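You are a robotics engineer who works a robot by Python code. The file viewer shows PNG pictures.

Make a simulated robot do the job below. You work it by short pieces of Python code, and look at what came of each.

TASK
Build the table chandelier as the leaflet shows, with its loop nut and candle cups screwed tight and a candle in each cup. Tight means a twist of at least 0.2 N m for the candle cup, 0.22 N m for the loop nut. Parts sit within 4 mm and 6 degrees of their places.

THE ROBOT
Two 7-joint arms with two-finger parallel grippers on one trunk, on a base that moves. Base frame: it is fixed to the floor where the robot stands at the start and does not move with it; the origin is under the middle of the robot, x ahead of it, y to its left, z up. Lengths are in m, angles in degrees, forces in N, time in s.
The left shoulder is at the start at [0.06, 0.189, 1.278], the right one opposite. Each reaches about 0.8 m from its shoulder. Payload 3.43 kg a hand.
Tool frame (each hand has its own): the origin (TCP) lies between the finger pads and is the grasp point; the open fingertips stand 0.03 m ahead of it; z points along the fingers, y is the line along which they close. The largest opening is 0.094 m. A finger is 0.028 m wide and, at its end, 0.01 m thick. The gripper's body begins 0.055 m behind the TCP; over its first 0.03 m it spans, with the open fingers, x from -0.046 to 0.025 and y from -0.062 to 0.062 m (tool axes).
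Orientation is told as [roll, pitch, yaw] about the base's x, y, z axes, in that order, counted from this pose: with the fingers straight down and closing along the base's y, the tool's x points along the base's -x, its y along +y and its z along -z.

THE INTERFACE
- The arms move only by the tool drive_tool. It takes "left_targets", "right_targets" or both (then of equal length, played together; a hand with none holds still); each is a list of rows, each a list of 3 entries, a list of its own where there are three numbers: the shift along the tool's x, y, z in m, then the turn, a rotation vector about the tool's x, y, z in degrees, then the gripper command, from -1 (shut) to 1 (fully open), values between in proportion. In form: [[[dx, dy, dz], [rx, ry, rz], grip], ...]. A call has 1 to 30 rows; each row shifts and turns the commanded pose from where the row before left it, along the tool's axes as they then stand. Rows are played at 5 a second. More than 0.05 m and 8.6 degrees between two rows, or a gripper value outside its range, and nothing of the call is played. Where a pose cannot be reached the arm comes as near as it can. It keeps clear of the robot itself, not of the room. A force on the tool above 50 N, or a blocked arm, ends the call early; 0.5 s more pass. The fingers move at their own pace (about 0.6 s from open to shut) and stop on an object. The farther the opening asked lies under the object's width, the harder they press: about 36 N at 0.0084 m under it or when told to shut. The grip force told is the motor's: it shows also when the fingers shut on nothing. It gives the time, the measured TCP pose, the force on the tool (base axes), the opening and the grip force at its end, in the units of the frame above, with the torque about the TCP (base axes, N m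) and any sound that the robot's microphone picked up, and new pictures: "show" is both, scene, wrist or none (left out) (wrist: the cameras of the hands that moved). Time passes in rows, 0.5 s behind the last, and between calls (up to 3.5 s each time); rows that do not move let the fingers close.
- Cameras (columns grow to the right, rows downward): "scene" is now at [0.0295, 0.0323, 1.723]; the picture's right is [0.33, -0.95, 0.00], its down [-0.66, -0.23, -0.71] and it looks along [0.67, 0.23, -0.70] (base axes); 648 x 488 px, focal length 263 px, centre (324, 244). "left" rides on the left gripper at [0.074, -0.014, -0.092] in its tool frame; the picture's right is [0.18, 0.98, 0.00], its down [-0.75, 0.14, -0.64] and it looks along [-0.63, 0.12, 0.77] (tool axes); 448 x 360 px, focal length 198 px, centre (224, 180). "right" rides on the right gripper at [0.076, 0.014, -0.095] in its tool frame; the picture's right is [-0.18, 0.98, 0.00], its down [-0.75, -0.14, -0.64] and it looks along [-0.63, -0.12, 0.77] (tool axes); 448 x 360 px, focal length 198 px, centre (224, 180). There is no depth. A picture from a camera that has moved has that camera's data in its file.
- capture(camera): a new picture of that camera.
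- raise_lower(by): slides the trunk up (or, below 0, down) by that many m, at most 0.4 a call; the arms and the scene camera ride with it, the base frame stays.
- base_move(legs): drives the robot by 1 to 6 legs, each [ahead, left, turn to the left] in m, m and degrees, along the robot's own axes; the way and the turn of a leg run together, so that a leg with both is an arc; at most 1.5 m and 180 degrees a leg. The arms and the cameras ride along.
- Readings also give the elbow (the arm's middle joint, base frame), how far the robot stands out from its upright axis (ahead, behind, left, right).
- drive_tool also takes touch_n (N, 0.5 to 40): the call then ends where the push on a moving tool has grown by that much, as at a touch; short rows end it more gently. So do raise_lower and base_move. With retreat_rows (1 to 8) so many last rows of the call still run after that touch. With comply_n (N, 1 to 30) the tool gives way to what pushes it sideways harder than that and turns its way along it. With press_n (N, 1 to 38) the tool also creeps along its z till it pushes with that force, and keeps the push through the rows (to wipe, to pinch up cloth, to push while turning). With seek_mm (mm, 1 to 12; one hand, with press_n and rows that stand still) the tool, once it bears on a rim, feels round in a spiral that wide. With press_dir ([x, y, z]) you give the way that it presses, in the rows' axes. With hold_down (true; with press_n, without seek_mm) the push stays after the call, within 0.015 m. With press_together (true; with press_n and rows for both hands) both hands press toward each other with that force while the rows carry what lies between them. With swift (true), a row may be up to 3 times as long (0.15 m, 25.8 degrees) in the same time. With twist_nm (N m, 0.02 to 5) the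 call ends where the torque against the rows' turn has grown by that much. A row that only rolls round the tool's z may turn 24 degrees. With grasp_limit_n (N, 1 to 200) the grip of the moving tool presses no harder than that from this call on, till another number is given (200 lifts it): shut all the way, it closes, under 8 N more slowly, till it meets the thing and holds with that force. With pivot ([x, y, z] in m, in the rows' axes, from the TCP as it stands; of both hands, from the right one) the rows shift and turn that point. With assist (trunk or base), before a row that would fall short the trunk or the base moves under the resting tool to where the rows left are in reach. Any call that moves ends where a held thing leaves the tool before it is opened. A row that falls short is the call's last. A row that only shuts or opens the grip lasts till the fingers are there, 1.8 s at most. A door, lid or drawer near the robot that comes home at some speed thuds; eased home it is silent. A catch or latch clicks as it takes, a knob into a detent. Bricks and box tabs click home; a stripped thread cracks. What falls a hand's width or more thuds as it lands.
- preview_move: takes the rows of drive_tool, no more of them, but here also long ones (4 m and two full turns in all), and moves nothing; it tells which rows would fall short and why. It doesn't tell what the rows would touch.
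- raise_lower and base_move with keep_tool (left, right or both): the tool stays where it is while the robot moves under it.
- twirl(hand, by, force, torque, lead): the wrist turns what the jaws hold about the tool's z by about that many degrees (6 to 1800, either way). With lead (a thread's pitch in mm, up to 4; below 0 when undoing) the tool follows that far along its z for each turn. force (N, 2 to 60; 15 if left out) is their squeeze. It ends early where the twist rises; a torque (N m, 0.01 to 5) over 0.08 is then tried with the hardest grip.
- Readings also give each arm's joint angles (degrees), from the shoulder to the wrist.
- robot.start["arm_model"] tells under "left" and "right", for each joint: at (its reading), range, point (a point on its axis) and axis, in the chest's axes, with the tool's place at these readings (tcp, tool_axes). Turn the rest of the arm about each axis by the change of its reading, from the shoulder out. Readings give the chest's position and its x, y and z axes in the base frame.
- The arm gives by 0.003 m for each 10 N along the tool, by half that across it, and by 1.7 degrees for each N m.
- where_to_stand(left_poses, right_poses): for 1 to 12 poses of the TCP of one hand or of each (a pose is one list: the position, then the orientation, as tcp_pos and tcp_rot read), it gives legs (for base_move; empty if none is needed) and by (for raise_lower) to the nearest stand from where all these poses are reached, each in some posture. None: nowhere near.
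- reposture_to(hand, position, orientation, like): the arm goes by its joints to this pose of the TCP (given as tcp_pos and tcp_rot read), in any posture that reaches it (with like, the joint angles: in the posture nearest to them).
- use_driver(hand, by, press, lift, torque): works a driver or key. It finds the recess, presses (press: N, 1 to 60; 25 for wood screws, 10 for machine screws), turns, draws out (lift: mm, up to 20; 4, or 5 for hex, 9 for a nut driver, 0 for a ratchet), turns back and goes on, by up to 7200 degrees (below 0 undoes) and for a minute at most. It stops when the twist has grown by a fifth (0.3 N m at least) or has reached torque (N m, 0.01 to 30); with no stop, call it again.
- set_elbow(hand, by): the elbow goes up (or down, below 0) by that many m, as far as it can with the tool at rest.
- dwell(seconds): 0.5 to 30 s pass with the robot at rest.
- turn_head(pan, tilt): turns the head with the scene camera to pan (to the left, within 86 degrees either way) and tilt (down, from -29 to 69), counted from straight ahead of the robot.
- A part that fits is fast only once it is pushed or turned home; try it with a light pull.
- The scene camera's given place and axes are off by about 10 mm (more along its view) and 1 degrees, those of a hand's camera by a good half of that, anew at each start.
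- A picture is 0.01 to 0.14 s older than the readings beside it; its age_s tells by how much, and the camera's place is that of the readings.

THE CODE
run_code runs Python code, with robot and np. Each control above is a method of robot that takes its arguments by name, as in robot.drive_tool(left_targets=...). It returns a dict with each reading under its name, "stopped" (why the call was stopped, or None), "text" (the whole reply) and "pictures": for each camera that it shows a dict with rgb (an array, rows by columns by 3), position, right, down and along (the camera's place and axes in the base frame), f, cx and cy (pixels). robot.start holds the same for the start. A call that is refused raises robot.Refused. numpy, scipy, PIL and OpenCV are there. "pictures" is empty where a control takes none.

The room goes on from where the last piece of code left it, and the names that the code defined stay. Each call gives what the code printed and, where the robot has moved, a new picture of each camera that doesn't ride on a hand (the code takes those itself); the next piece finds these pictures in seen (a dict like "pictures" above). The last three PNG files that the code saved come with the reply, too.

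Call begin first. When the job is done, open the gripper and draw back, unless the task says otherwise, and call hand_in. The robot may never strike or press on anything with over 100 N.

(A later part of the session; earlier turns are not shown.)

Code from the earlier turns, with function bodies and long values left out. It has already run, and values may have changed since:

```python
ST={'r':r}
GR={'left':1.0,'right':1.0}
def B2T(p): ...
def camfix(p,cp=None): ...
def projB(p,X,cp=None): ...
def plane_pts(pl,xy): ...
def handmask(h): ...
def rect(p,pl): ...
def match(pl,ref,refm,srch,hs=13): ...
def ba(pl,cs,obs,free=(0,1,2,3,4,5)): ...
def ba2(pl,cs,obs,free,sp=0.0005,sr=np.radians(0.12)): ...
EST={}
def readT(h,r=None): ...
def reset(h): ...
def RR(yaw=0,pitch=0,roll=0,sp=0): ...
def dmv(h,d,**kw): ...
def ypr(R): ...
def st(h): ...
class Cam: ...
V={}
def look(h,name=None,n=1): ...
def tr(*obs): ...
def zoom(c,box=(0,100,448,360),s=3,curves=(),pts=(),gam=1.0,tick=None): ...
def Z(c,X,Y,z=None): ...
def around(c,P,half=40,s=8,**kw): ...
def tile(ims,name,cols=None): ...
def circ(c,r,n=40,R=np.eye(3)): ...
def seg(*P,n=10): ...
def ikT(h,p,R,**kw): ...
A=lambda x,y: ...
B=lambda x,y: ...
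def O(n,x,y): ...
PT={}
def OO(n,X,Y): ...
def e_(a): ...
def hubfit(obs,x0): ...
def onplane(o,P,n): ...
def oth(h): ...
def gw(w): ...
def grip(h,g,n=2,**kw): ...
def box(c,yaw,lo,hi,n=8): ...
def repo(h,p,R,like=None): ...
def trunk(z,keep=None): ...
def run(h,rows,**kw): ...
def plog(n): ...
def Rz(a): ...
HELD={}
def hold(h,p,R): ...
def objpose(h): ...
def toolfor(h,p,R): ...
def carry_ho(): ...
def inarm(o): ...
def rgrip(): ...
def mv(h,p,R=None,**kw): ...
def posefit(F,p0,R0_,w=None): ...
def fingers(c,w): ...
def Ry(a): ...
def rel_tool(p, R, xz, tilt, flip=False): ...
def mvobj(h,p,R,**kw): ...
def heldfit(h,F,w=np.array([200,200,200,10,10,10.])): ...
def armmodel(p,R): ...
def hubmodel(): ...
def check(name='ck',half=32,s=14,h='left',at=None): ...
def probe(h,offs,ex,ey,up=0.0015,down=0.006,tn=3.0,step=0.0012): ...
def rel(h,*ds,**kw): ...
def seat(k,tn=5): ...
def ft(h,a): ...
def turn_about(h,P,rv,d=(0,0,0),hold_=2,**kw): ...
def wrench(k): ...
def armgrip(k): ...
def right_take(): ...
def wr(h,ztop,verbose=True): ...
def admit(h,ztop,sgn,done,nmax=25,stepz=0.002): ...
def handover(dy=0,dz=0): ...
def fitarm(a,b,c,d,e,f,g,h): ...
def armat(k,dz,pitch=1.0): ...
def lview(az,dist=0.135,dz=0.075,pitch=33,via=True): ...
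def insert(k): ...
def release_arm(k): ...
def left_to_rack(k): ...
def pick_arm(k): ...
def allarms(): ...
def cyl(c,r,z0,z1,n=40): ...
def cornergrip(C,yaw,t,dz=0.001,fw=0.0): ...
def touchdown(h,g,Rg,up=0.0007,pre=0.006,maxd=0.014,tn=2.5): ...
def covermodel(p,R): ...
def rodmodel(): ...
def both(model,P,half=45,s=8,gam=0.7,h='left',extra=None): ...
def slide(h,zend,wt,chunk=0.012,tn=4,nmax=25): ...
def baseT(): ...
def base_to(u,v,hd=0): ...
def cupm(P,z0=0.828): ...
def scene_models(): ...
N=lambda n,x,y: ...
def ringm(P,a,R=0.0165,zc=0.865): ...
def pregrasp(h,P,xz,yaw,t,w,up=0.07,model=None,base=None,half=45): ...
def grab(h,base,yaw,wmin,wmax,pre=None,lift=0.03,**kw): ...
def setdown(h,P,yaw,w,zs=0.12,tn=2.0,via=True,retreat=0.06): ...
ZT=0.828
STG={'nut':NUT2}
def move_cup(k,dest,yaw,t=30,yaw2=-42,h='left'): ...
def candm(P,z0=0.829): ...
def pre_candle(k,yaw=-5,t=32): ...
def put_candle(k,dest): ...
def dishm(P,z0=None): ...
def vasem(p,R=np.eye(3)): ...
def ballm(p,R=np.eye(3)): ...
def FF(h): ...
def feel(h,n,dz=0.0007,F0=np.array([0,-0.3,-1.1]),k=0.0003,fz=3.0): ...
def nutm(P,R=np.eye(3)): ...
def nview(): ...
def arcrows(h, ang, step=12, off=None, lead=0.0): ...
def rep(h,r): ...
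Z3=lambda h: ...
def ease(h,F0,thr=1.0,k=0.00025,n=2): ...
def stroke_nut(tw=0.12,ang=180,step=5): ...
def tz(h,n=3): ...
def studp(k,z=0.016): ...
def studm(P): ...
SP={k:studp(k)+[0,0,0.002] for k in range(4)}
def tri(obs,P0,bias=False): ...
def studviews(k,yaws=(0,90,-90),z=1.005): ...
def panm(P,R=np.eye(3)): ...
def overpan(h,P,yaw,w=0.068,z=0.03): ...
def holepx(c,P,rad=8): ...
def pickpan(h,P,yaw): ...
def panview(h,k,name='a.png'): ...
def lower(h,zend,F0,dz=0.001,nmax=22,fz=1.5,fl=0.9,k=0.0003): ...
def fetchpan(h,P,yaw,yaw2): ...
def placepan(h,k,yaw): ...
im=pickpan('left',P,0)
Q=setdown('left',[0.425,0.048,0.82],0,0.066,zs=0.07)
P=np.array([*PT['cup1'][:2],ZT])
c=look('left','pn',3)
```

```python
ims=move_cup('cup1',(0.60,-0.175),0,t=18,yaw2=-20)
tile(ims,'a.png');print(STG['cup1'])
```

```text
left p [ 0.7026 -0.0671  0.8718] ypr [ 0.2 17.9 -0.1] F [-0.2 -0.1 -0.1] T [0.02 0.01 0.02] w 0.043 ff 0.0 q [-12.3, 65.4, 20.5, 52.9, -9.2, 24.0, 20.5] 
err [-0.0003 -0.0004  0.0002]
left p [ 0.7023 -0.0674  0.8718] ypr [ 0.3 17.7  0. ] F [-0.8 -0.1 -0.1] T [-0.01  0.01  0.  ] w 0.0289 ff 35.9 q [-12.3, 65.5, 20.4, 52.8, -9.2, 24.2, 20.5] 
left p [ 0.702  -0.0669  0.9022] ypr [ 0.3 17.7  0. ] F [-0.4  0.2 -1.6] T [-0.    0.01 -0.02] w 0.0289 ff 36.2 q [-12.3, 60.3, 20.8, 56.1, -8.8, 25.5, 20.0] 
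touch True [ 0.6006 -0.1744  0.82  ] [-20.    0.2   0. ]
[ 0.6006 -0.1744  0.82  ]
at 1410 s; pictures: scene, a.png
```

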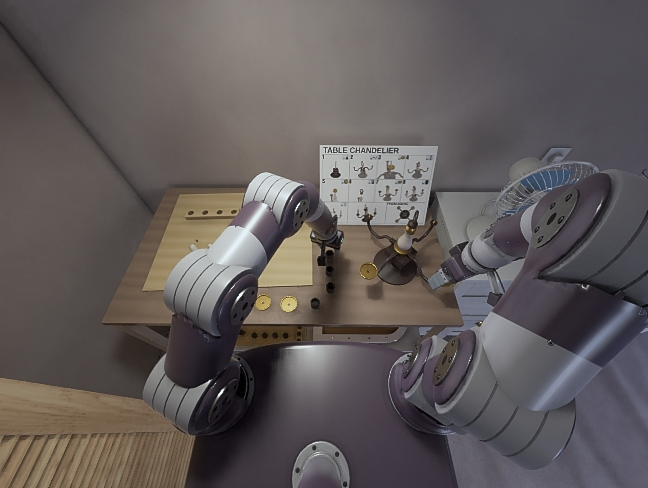

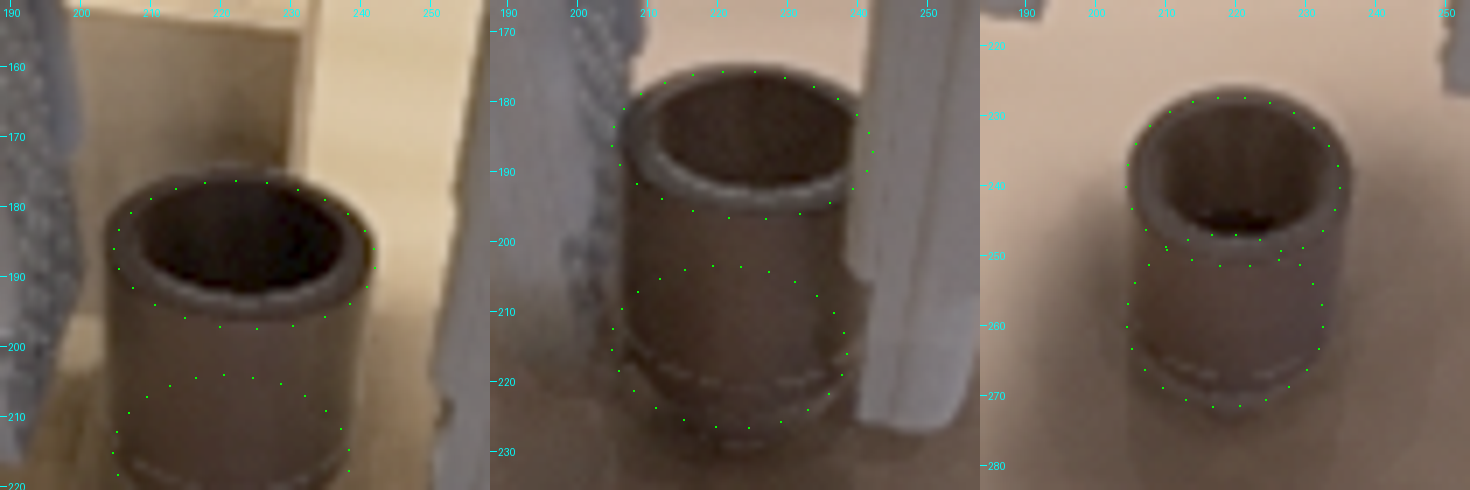

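```python
mv('left',[0.56,-0.15,1.02],RR(-20,18));mv('left',[0.45,0.17,1.03],RR(-35,15),grip=1)
mv('right',[0.40,-0.40,1.06],RR(0,0))
trunk(1.33);base_to(0.080,-0.19);st('left');st('right');print(B2T(ST['r']['right_elbow']))
SP[0]=studp(0)+[0.0005,0,0.004];SP[3]=studp(3)+[0.0008,-0.0003,0.004]
mv('right',[0.50,-0.25,1.14],RR(0,0),grip=gw(0.06));mv('right',[0.66,-0.27,1.08],RR(0,0));mv('right',[SP[0][0],SP[0][1],1.04],RR(0,0))
print(ikT('right',[SP[0][0],SP[0][1],1.005],RR(-90,0)))
tile(studviews(0,(0,-80)),'a.png')
```

```text
base [ 0.0799 -0.1883 -0.1   ] None [0.423, 0.261, 0.402, 0.304]
left p [0.4529 0.1266 1.1443] ypr [-35.4  15.1  -0.2] F [-0.   0.6 -0.1] T [ 0.01 -0.03 -0.03] w 0.094 ff 0.0 q [31.0, -3.0, 56.7, 94.2, 29.5, 29.3, -91.8] 
right p [ 0.4003 -0.4446  1.1737] ypr [0.  0.1 0.3] F [0.1 0.4 0.4] T [0.03 0.   0.01] w 0.0682 ff 0.1 q [13.9, -2.4, 34.8, 119.4, 0.4, 28.2, -14.2] 
[ 0.2462 -0.4046  1.6028]
SHORT right [ 0.0042  0.0015 -0.0003]
(array([-7., 75., 11., 42., -0., 53., 97.]), 0.0)
right p [ 0.6883 -0.3145  1.005 ] ypr [ 0.1 -0.  -0.4] F [ 0.4  0.3 -0.4] T [-0.01 -0.03  0.03] w 0.0606 ff 0.1 q [-6.8, 74.4, 11.0, 42.0, -0.4, 52.5, 7.1] 
right p [ 0.688  -0.3149  1.0058] ypr [-80.2  -0.3  -0.2] F [-0.8  0.2 -0.3] T [ 0.03  0.03 -0.03] w 0.0606 ff 0.0 q [-6.4, 74.2, 11.1, 42.1, 0.5, 52.7, 86.2]
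at 1428 s; pictures: scene, a.png
```

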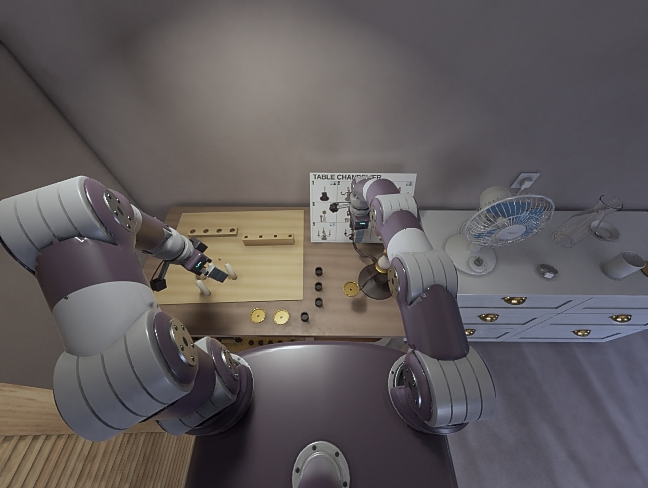

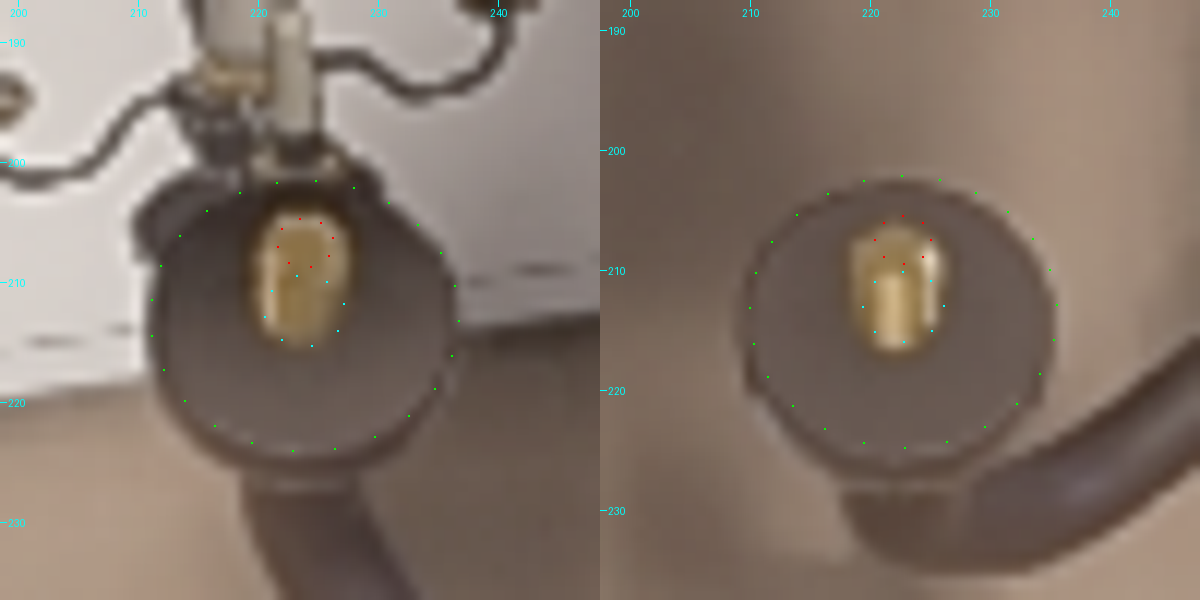

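```python
SP[0]=tri([('s0_0',(223.6,212.9)),('s0_-80',(222.2,213.9))],SP[0])
mv('right',[0.66,-0.30,1.09],RR(-30,0));mv('right',[0.63,-0.31,1.16],RR(0,0));mv('right',[0.62,-0.53,1.16],RR(0,0));mv('right',[SP[3][0],SP[3][1],1.05],RR(0,0))
tile(studviews(3,(0,80)),'a.png');print(B2T(ST['r']['right_elbow']))
```

```text
tri [ 0.6892 -0.3149  0.9483] res [ 0.1 -0.1  0.1  0.1]
right p [ 0.6615 -0.5348  1.0046] ypr [ 0.   0.5 -0. ] F [0.4 0.1 1. ] T [-0.01 -0.    0.03] w 0.0606 ff 0.1 q [16.8, 71.0, 14.0, 44.9, 0.1, 49.6, -16.9] 
right p [ 0.6616 -0.5351  1.0056] ypr [80.2  0.2 -0.1] F [ 0.2 -0.9 -0.1] T [ 0.01 -0.02  0.02] w 0.0606 ff 0.1 q [16.9, 71.4, 13.6, 44.7, 0.4, 50.1, -97.3] 
[ 0.4385 -0.4689  1.3565]
at 1440 s; pictures: scene, a.png
```

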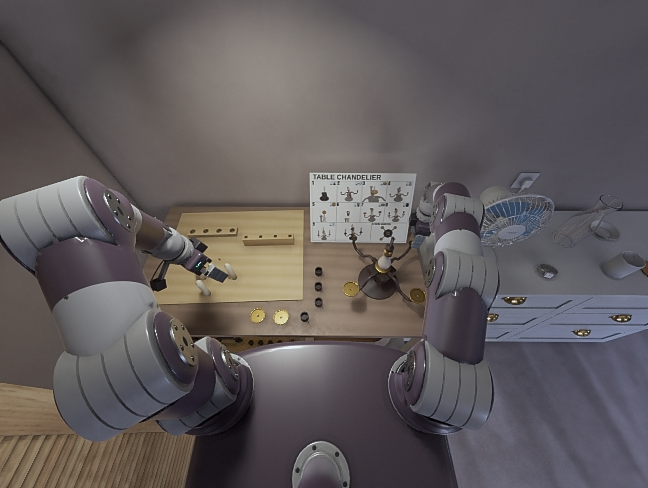

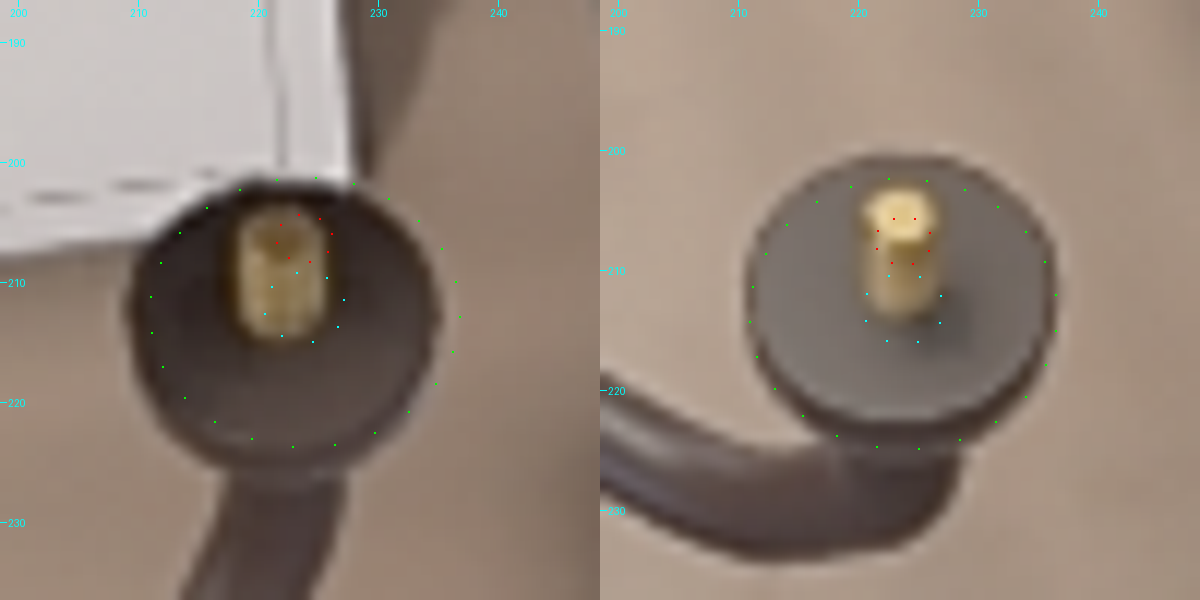

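```python
SP[3]=tri([('s3_0',(222.0,212.6)),('s3_80',(223.6,211.5))],SP[3])
mv('right',[0.65,-0.54,1.08],RR(30,0));mv('right',[0.56,-0.55,1.17],RR(0,0));mv('right',[0.44,-0.40,1.17],RR(0,0));mv('right',[0.42,-0.12,1.08],RR(-40,0))
mv('left',[0.50,0.22,1.16],RR(-20,15))
P=STG['dA'].copy();P[2]=0.82
im=fetchpan('right',P,0,-60);im.save('b.png');print(HELD['right'][0])
```

```text
tri [ 0.6625 -0.5331  0.9493] res [-0.2 -0.2 -0.2  0.2]
tri [ 0.4188 -0.0382  0.8228] res [ 0.2  0.4  0.2 -0.4]
touch True [ 0.0015  0.     -0.0004]
right p [ 0.4203 -0.0382  0.8505] ypr [-0.4 -0.  -0.3] F [0.7 0.7 0.3] T [ 0.   -0.01  0.  ] w 0.0646 ff 0.0 q [-50.6, 76.8, 27.9, 51.8, -0.3, 23.5, 51.3] 
right p [ 0.42   -0.0384  0.8508] ypr [-0.3  0.1 -0.4] F [-0.1 -0.3 -0.3] T [ 0.05  0.04 -0.02] w 0.0536 ff 35.8 q [-50.7, 76.6, 28.0, 52.0, -0.8, 23.5, 51.9] 
right p [ 0.4195 -0.0383  0.8808] ypr [-0.3  0.1 -0.4] F [ 0.  -0.6 -1.1] T [ 0.    0.   -0.01] w 0.0536 ff 36.2 q [-50.8, 69.7, 29.9, 57.1, -0.8, 23.4, 52.0] 
hole (np.float64(223.42), np.float64(196.69)) [223.5085 197.4103] tool [ 0.5  0.4 28.8]
[0.0012 0.0004 0.0308]
at 1464 s; pictures: scene, b.png
```

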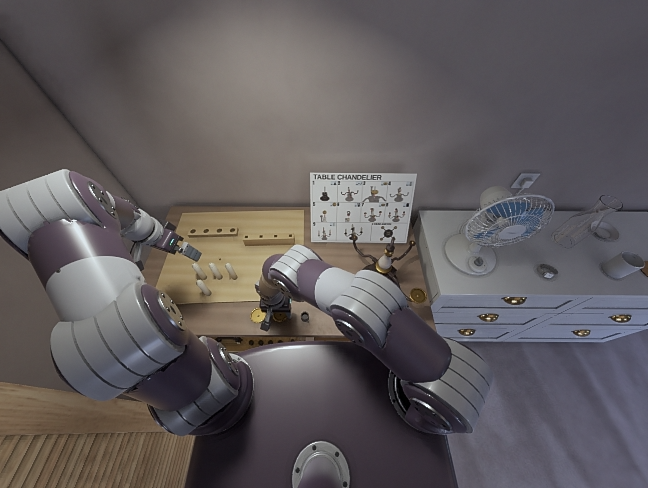

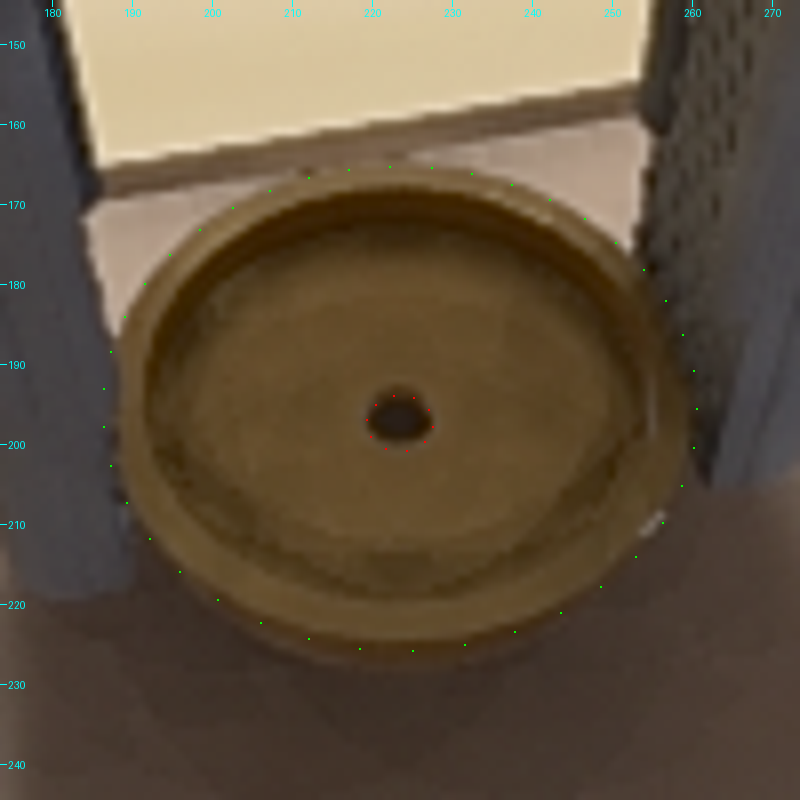

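```python
HELD['right']=(np.array([0.0005,0.0003,0.0308]),HELD['right'][1])
def to_k3():
    mv('right',[0.43,-0.30,1.16]);mv('right',[0.46,-0.50,1.16]);mv('right',[0.60,-0.545,1.15]);mv('right',[0.655,-0.538,1.08])
mv('right',[0.42,-0.06,1.06]);to_k3()
placepan('right',3,0)
```

```text
SHORT right [-0.0002  0.0001 -0.0045]
obj-SP [-0.1  0.5 11.1] F [ 0.1 -0.1 -0.2]
[ 0.  0. -1.] [-0.1  0.1 -0.1] z-zend 10.4
[ 0.  0. -1.] [ 0.  -0.4  1.1] z-zend 9.5
[ 0.  0. -1.] [-0.2  0.2  0. ] z-zend 8.9
[ 0.  0. -1.] [-0.5  0.1  0.1] z-zend 7.9
[ 0.  0. -1.] [-0.4  0.3  0.2] z-zend 6.8
[ 0.  0. -1.] [-0.3  0.1  0. ] z-zend 5.9
[ 0.  0. -1.] [-0.3  0.2 -0.1] z-zend 4.9
[ 0.  0. -1.] [-0.3  0.1  0.1] z-zend 3.8
[ 0.  0. -1.] [-0.2  0.3  0.1] z-zend 2.8
[ 0.  0. -1.] [-0.5  0.  -0.5] z-zend 1.9
[ 0.  0. -1.] [ 0.  -0.3  1.5] z-zend 1.1
True
obj-SP [ 0.3 -0.   1.1] F [ 0.1 -0.4  1.3]
at 1489 s; pictures: scene, a.png
```

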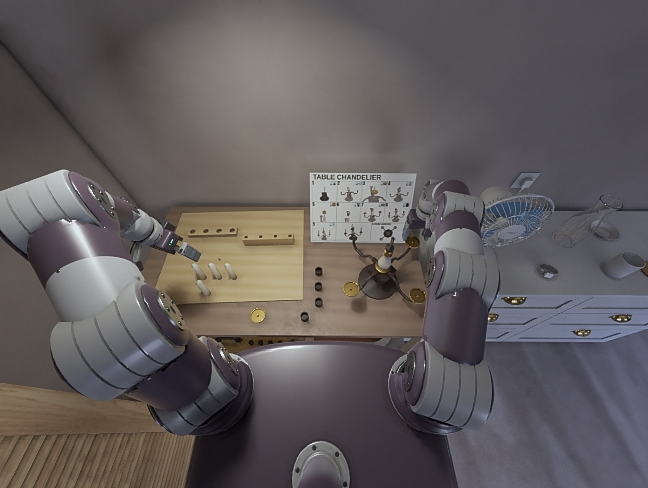

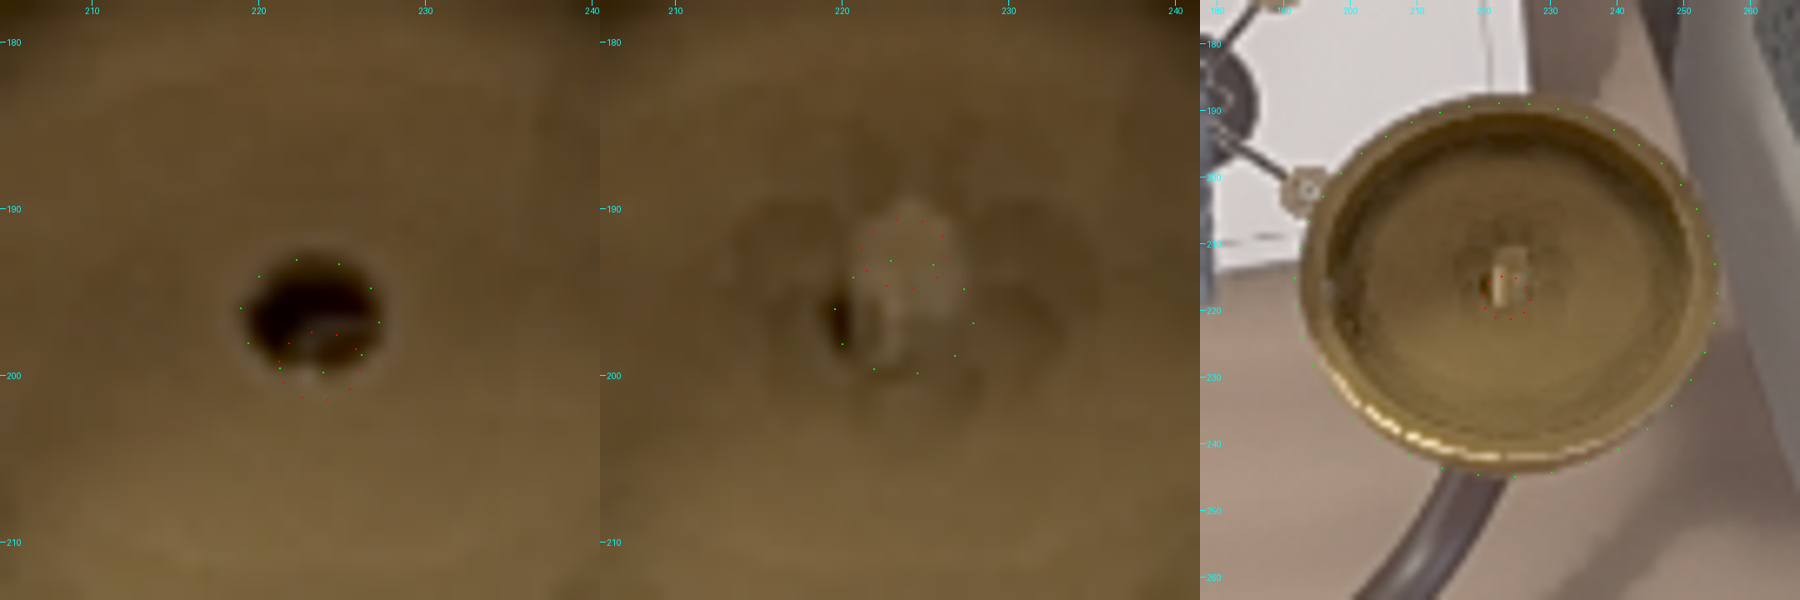

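```python
def from_k3():
    mv('right',[0.655,-0.538,1.08],RR(0,0));mv('right',[0.58,-0.545,1.16]);mv('right',[0.46,-0.50,1.17]);mv('right',[0.43,-0.30,1.16])
from_k3()
P=STG['dB'].copy();P[2]=0.82
print(ST['r']['chest position'],ikT('right',P+[0,0,0.03],RR(0,0)),ikT('right',P+[0,0,0.03],RR(0,0),dz=-0.07))
trunk(1.26)
mv('right',[0.42,-0.05,1.03],RR(-40,0));st('left')
im=fetchpan('right',P,0,-60);im.save('b.png');print(HELD['right'][0])
```

```text
[0.1766, -0.1037, 1.328] (array([-56., 100.,   3.,  35.,  -0.,  42.,  56.]), 0.0) (array([-56.,  80.,  12.,  48.,  -0.,  39.,  56.]), 0.0)
left p [0.4997 0.2179 1.0917] ypr [-20.   15.    0.3] F [ 1.1  0.  -0.4] T [ 0.04  0.02 -0.01] w 0.094 ff 0.0 q [37.3, 11.0, 46.6, 81.4, 22.3, 34.5, -75.0] 
tri [0.4256 0.0482 0.8225] res [ 0.1  0.1  0.1 -0.1]
touch True [ 0.0001 -0.0001 -0.0009]
right p [0.4257 0.0482 0.85  ] ypr [0.2 0.1 0. ] F [-0.5  0.2 -0.1] T [-0.    0.01 -0.01] w 0.0645 ff 0.0 q [-56.2, 78.4, 18.0, 43.1, 0.0, 40.3, 56.0] 
right p [0.4257 0.0484 0.8499] ypr [-0.1 -0.2  0.1] F [-0.8  0.7  0.5] T [-0.02 -0.04  0.01] w 0.0545 ff 36.2 q [-56.1, 78.5, 18.0, 43.0, 0.3, 40.4, 56.1] 
right p [0.4259 0.0484 0.8798] ypr [-0.1 -0.2  0.1] F [ 0.9  0.1 -0.1] T [ 0.01 -0.01 -0.02] w 0.0545 ff 36.3 q [-56.0, 72.2, 19.7, 47.4, 0.4, 40.6, 56.0] 
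hole (np.float64(223.43), np.float64(195.81)) [223.8261 195.3593] tool [ 0.4  0.1 27.9]
[ 0.     -0.0002  0.0299]
at 1513 s; pictures: scene, b.png
```

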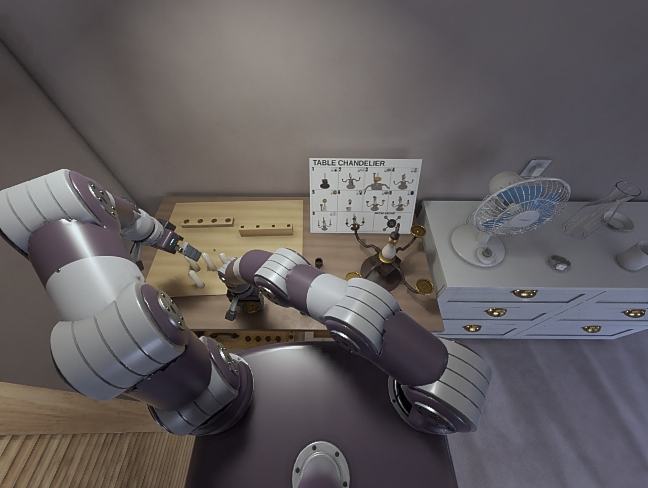

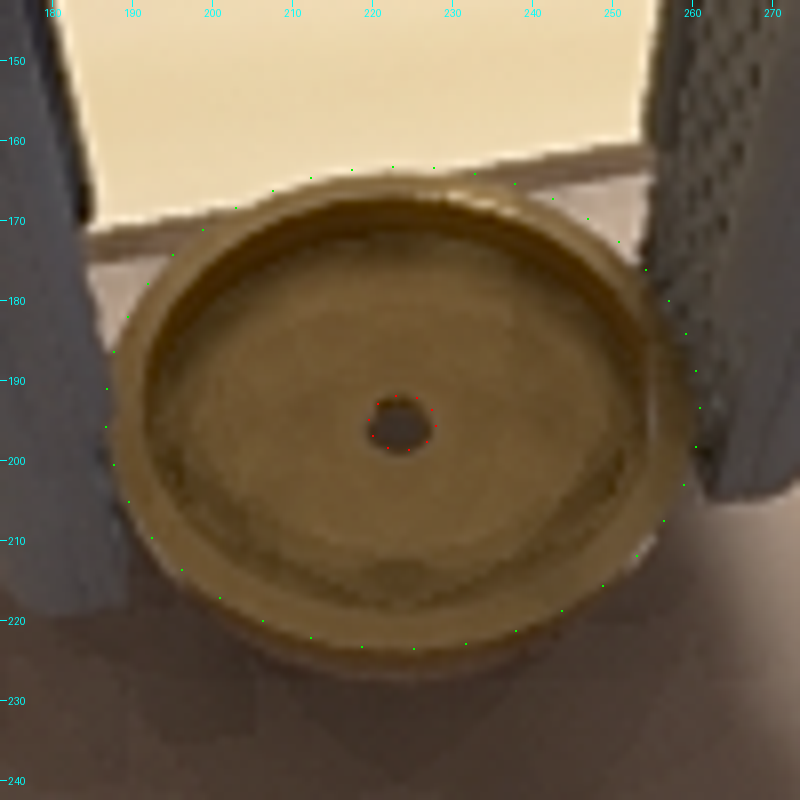

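```python
HELD['right']=(np.array([-0.0001,0.0002,0.0306]),HELD['right'][1])
mv('right',[0.43,0.0,0.98]);trunk(1.33)
mv('right',[0.55,-0.18,1.07]);mv('right',[0.66,-0.27,1.06])
placepan('right',0,0)
```

```text
obj-SP [ 0.   0.  11.5] F [ 0.1 -0.1 -0.6]
[ 0.  0. -1.] [-0.2  0.   0.2] z-zend 10.7
[ 0.  0. -1.] [ 0.  -0.3  0.6] z-zend 9.6
[ 0.  0. -1.] [-0.1 -0.2  0.8] z-zend 8.6
[ 0.  0. -1.] [-0.9  0.1  0.4] z-zend 7.6
[-0.3  0.  -1. ] [ 0.  -0.1  0.1] z-zend 6.5
[ 0.  0. -1.] [-0.2  0.1  0.3] z-zend 5.6
[ 0.  0. -1.] [ 0.2 -0.3  0.6] z-zend 4.5
[ 0.  0. -1.] [-0.2  0.1  0.3] z-zend 3.5
[ 0.  0. -1.] [-0.3 -0.1  0.4] z-zend 2.5
[ 0.  0. -1.] [-0.3  0.3  0.6] z-zend 1.8
[ 0.  0. -1.] [0.5 0.2 1.9] z-zend 1.0
True
obj-SP [-0.9  0.5  1. ] F [0.6 0.1 1.3]
at 1538 s; pictures: scene, a.png
```

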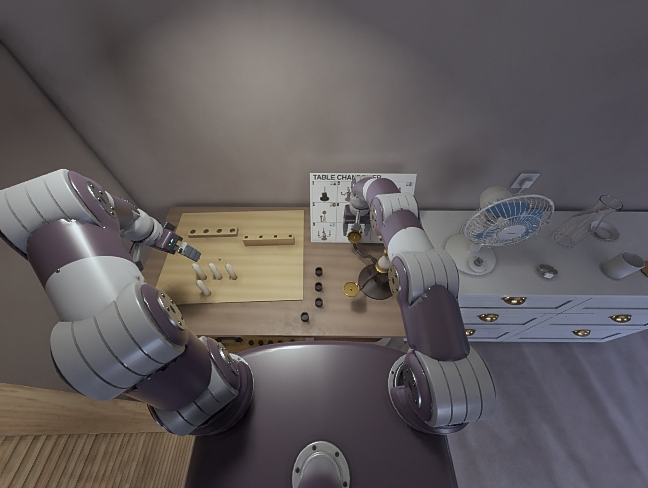

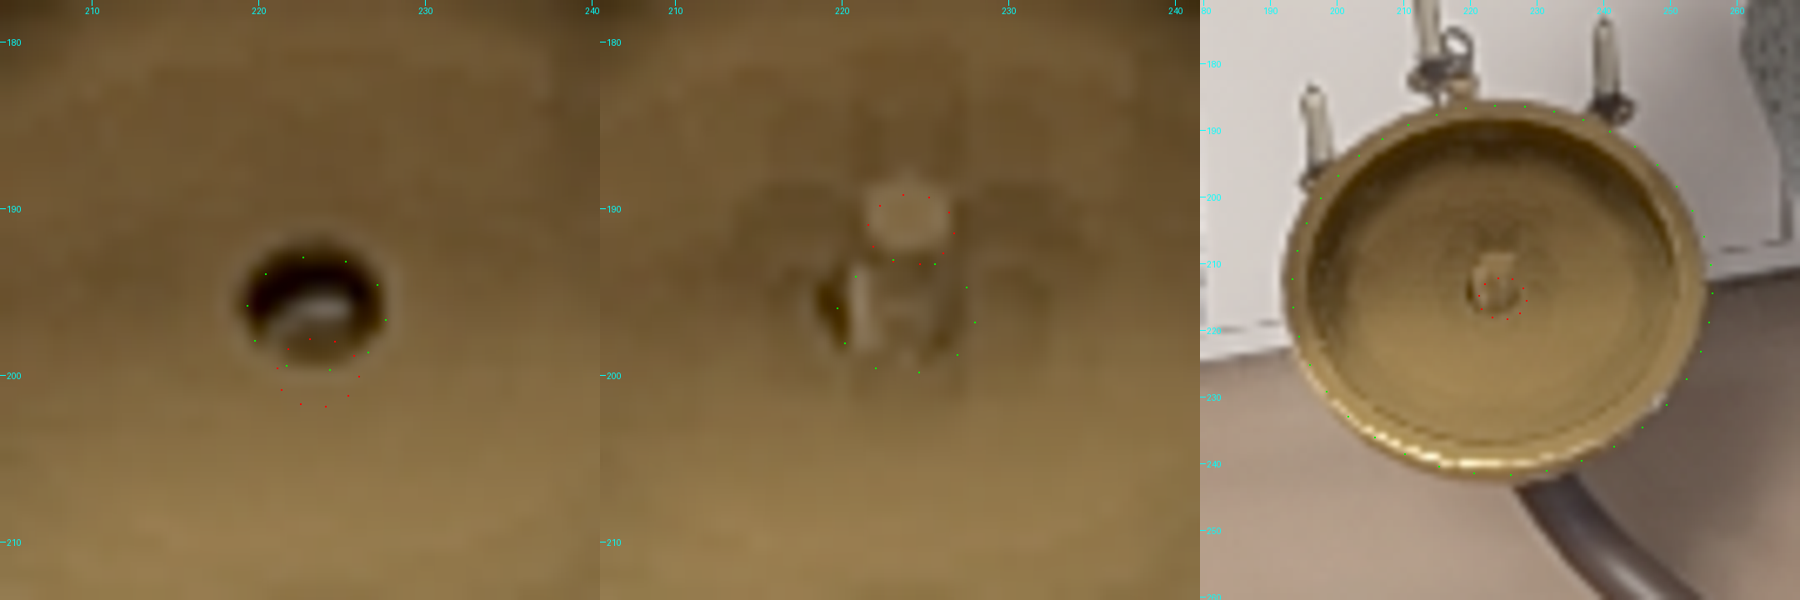

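```python
def cupm2(P,R=np.eye(3)):
    return [(R@c.T).T+np.array(P) for c in [circ([0,0,0.035],0.0145,32),circ([0,0,0.035],0.011,24),circ([0,0,0.007],0.0145,32)]]
def seecup(h,P,yaws=(0,-90),dz=0.012):
    ims=[]
    mv(h,[P[0],P[1],0.97],RR(yaws[0],0),grip=gw(0.04))
    for i,y in enumerate(yaws):
        g=[P[0],P[1],P[2]+0.035+0.0305+dz]
        mv(h,g,RR(y,0),step=0.02,hold=1);mv(h,g,RR(y,0),hold=1)
        c=look(h,'cu%d'%i,3);ims.append(around(c,P+[0,0,0.028],30,12,gam=0.6,curves=cupm2(P)))
    return ims
mv('right',[0.66,-0.27,1.07]);mv('right',[0.52,-0.18,1.06])
P=STG['cup2'].copy();P[2]=0.82
tile(seecup('right',P),'a.png');st('right')
```

```text
SHORT right [0.0014 0.0026 0.0036]
right p [ 0.4714 -0.175   0.8976] ypr [-90.1  -0.3  -0.1] F [-0.2  0.3  0.3] T [ 0.02 -0.   -0.04] w 0.0402 ff 0.1 q [-31.3, 58.4, 38.6, 69.2, 0.9, 13.6, 120.6]
at 1547 s; pictures: scene, a.png
```

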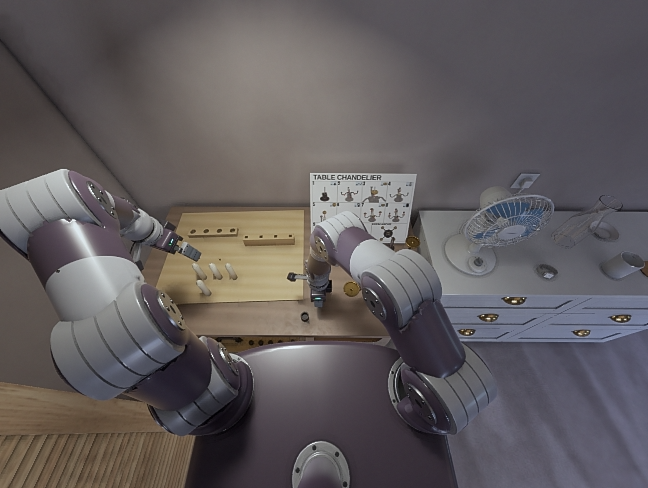

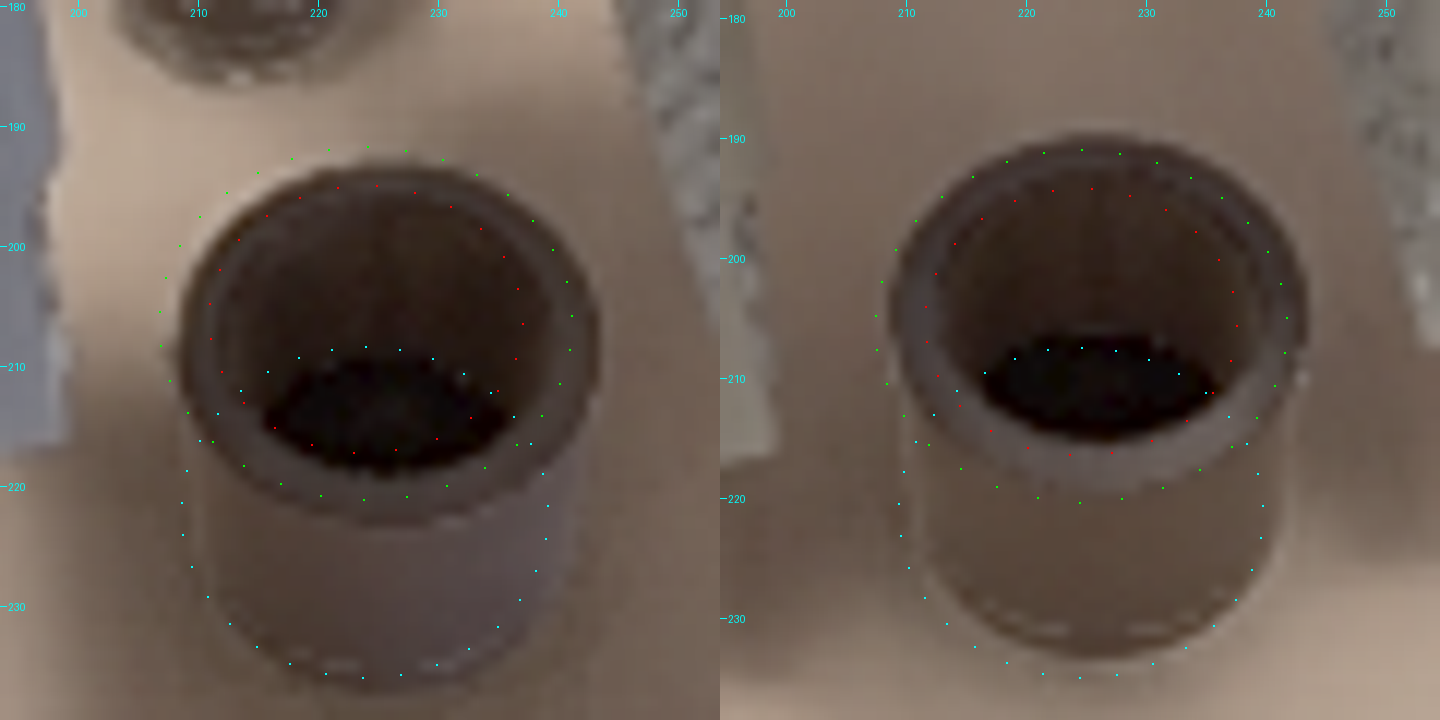

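```python
def pickcup(h,Q,y1=-90,y2=0):
    g=np.array([Q[0],Q[1],0.82+0.016+0.0305])
    mv(h,g+[0,0,0.03],RR(y1,0),grip=gw(0.038),hold=1)
    mv(h,g,RR(y1,0),step=0.008,touch_n=4,hold=1);assert not ST['r']['stopped']
    mv(h,g,RR(y1,0),hold=1)
    grip(h,gw(0.033),1);r=grip(h,-1,3);st(h)
    grip(h,gw(0.034),2);grip(h,gw(0.04),1)
    run(h,[[[0,0,0],[0,0,(y1-y2)/6],GR[h]]]*6+[[[0,0,0],[0,0,0],GR[h]]])
    p=EST[h]['p'];grab(h,[p[0],p[1],0.82],y2,0.026,0.0305,pre=0.033,lift=0.03)
    c=look(h,'ch',3);p,R=objpose(h)
    return around(c,p+[0,0,0.028],30,12,gam=0.6,curves=cupm2(p,R))
Q=tri([('cu0',(225.9,208.2)),('cu1',(226.1,204.4))],P+[0,0,0.035])
pickcup('right',Q).save('a.png');print(HELD['right'])
```

```text
tri [ 0.4694 -0.1768  0.8531] res [ 0. -0.  0.  0.]
right p [ 0.4692 -0.1772  0.8668] ypr [-90.1  -0.    0.1] F [0.3 0.4 0.1] T [-0.    0.01 -0.03] w 0.0289 ff 36.4 q [-31.3, 64.6, 37.8, 64.9, -0.1, 12.6, 121.5] 
right p [ 0.4699 -0.1769  0.8663] ypr [ 0.   0.1 -0.5] F [-0.2  1.3  0.3] T [ 0.02  0.02 -0.03] w 0.0289 ff 35.9 q [-31.6, 65.2, 36.7, 65.5, -1.9, 12.6, 33.5] 
right p [ 0.4698 -0.1768  0.8964] ypr [-0.   0.2 -0.5] F [ 0.  -0.3 -0.7] T [ 0.   -0.01 -0.02] w 0.0289 ff 36.0 q [-31.6, 58.9, 37.8, 70.2, -1.8, 13.1, 33.4] 
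(array([-0.    ,  0.0002,  0.0463]), array([[-1.    ,  0.    , -0.0017],
       [ 0.    ,  1.    , -0.0087],
       [ 0.0017, -0.0087, -1.    ]]))
at 1559 s; pictures: scene, a.png
```

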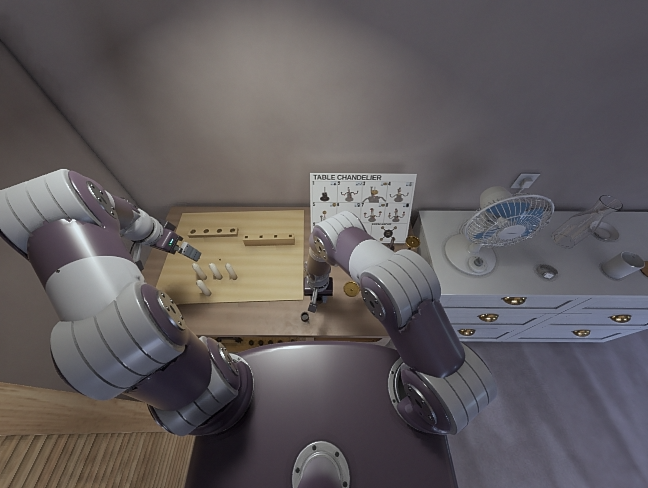

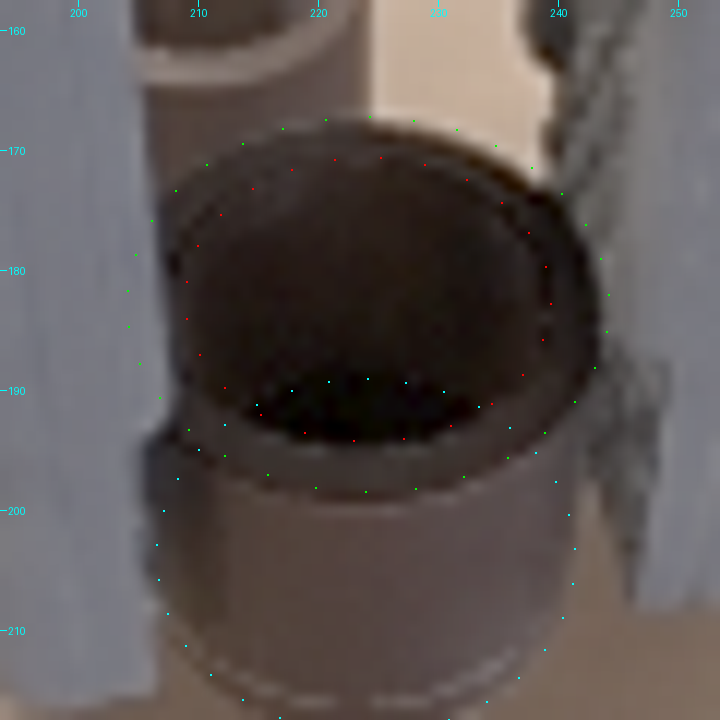

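```python
HELD['right']=(np.array([0,0.0001,0.0463]),np.diag([-1.,1,-1]))
k=1;P=SP[k]
mv('right',[0.47,-0.18,1.06],RR(0,0));mvobj('right',P+[0,0,0.065],Rz(80));mvobj('right',P+[0,0,0.05],Rz(165));st('right')
mv('left',[0.47,0.05,1.10],RR(-60,25));mv('left',P+0.16*e_(100)+[0,0,0.06],RR(-80,28));mv('left',P+0.135*e_(100)+[0,0,0.025],RR(-80,28),hold=1);st('left')
mvobj('right',P+[0,0,0.022],Rz(165),step=0.015,hold=1);mvobj('right',P+[0,0,0.014],Rz(165),step=0.004,hold=3,touch_n=2);st('right')
def cupview(k,name='a.png',left=True):
    P=SP[k];p,R=objpose('right');print('obj-SP',((p-P)*1000).round(1),'F',FF('right'))
    cv=[cupm2(p,R)[2],circ(p,0.008,16),panm(P)[0],circ(P+[0,0,0.0095],0.003,8)]
    ims=[]
    for h in (('left','right') if left else ('right',)):
        c=look(h,'cv'+h,3);ims.append(around(c,P+[0,0,0.012],30 if h=='left' else 45,12 if h=='left' else 8,gam=0.6,curves=cv))
    if name:tile(ims,name)
    return ims
cupview(1)
```

```text
right p [ 0.4698 -0.2886  1.0454] ypr [165.    0.2   0.4] F [-0.1 -0.5 -0.5] T [ 0.01 -0.02 -0.01] w 0.0289 ff 35.6 q [-15.3, 26.7, 40.5, 96.2, -0.7, 16.9, -149.0] 
left p [ 0.4447 -0.1548  0.974 ] ypr [-80.1  28.    0.3] F [-0.1 -0.1  0.8] T [-0.04  0.02  0.01] w 0.094 ff 0.1 q [-11.9, 17.2, 86.6, 62.1, 84.7, 25.8, -149.7] 
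right p [ 0.4687 -0.2885  1.0099] ypr [164.9  -0.1  -0.3] F [ 0.7  0.3 -0.6] T [0.02 0.01 0.02] w 0.0289 ff 36.3 q [-15.3, 33.5, 40.2, 94.6, 0.9, 11.4, -150.6] 
obj-SP [-0.1 -0.2 13.8] F [ 0.4 -0.1 -1.2]
at 1573 s; pictures: scene, a.png
```

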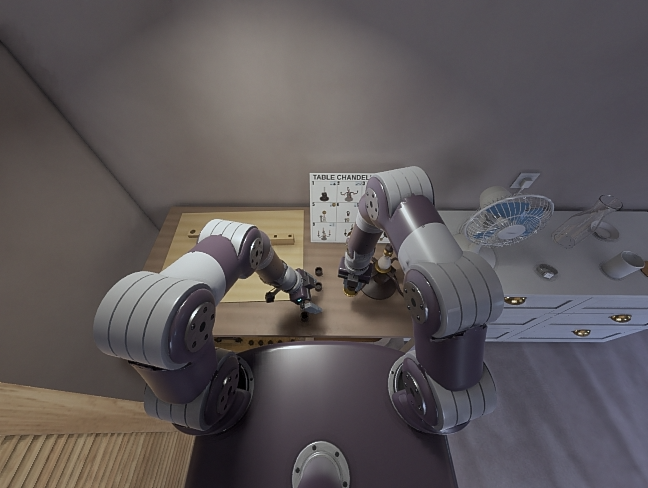

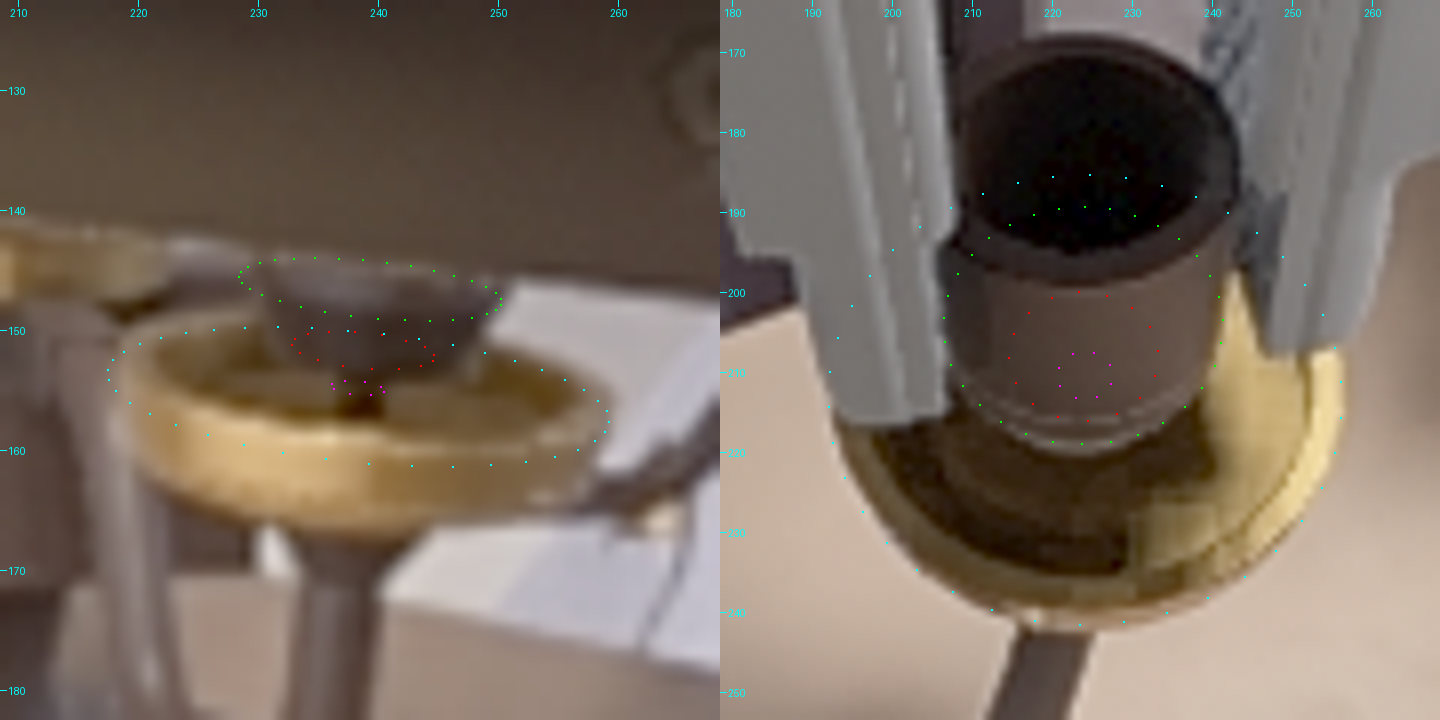

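```python
def tothread(k,F0,nmax=14):
    h='right';P=SP[k]
    for i in range(nmax):
        F=FF(h)-F0
        if F[2]>1.8 and np.linalg.norm(F[:2])<1.0:return True
        d=np.r_[np.clip(F[:2]*0.0002,-0.0006,0.0006),-0.0008 if F[2]<1.8 and np.linalg.norm(F[:2])<2 else 0]
        if np.linalg.norm(F[:2])<0.9:d[:2]=0
        r=rel(h,d,[0,0,0],[0,0,0],[0,0,0]);print((d*1000).round(1),(FF(h)-F0).round(1),((objpose(h)[0]-P)*1000).round(1),B2T(r[h+'_ft_torque']).round(2))
    return False
F0=np.array([0.1,0,-0.9])
print(tothread(1,F0));cupview(1)
```

```text
[ 0.   0.  -0.8] [-0.1 -0.  -0.1] [-0.1 -0.  12.8] [-0.04 -0.03 -0.01]
[ 0.   0.  -0.8] [ 0.1 -0.  -0.2] [-0.1  0.  11.8] [ 0.01 -0.01 -0.03]
[ 0.   0.  -0.8] [ 0.  -0.3  0.2] [-0.   0.1 11. ] [ 0.01 -0.05  0.02]
[ 0.   0.  -0.8] [-0.3 -0.3 -0.4] [-0.2  0.2 10.1] [-0.    0.01 -0.02]
[ 0.   0.  -0.8] [ 0.1 -0.4 -0.6] [-0.3  0.1  9.1] [-0.04 -0.02 -0.01]
[ 0.   0.  -0.8] [ 0.1 -1.2 -0.3] [-0.4  0.1  8.4] [ 0.03  0.   -0.02]
[ 0.  -0.2 -0.8] [-0.8  0.6  2. ] [-0.3 -0.1  7.7] [-0.04 -0.04 -0.02]
True
obj-SP [-0.3 -0.1  7.7] F [-0.7  0.6  1.1]
at 1580 s; pictures: scene, a.png
```

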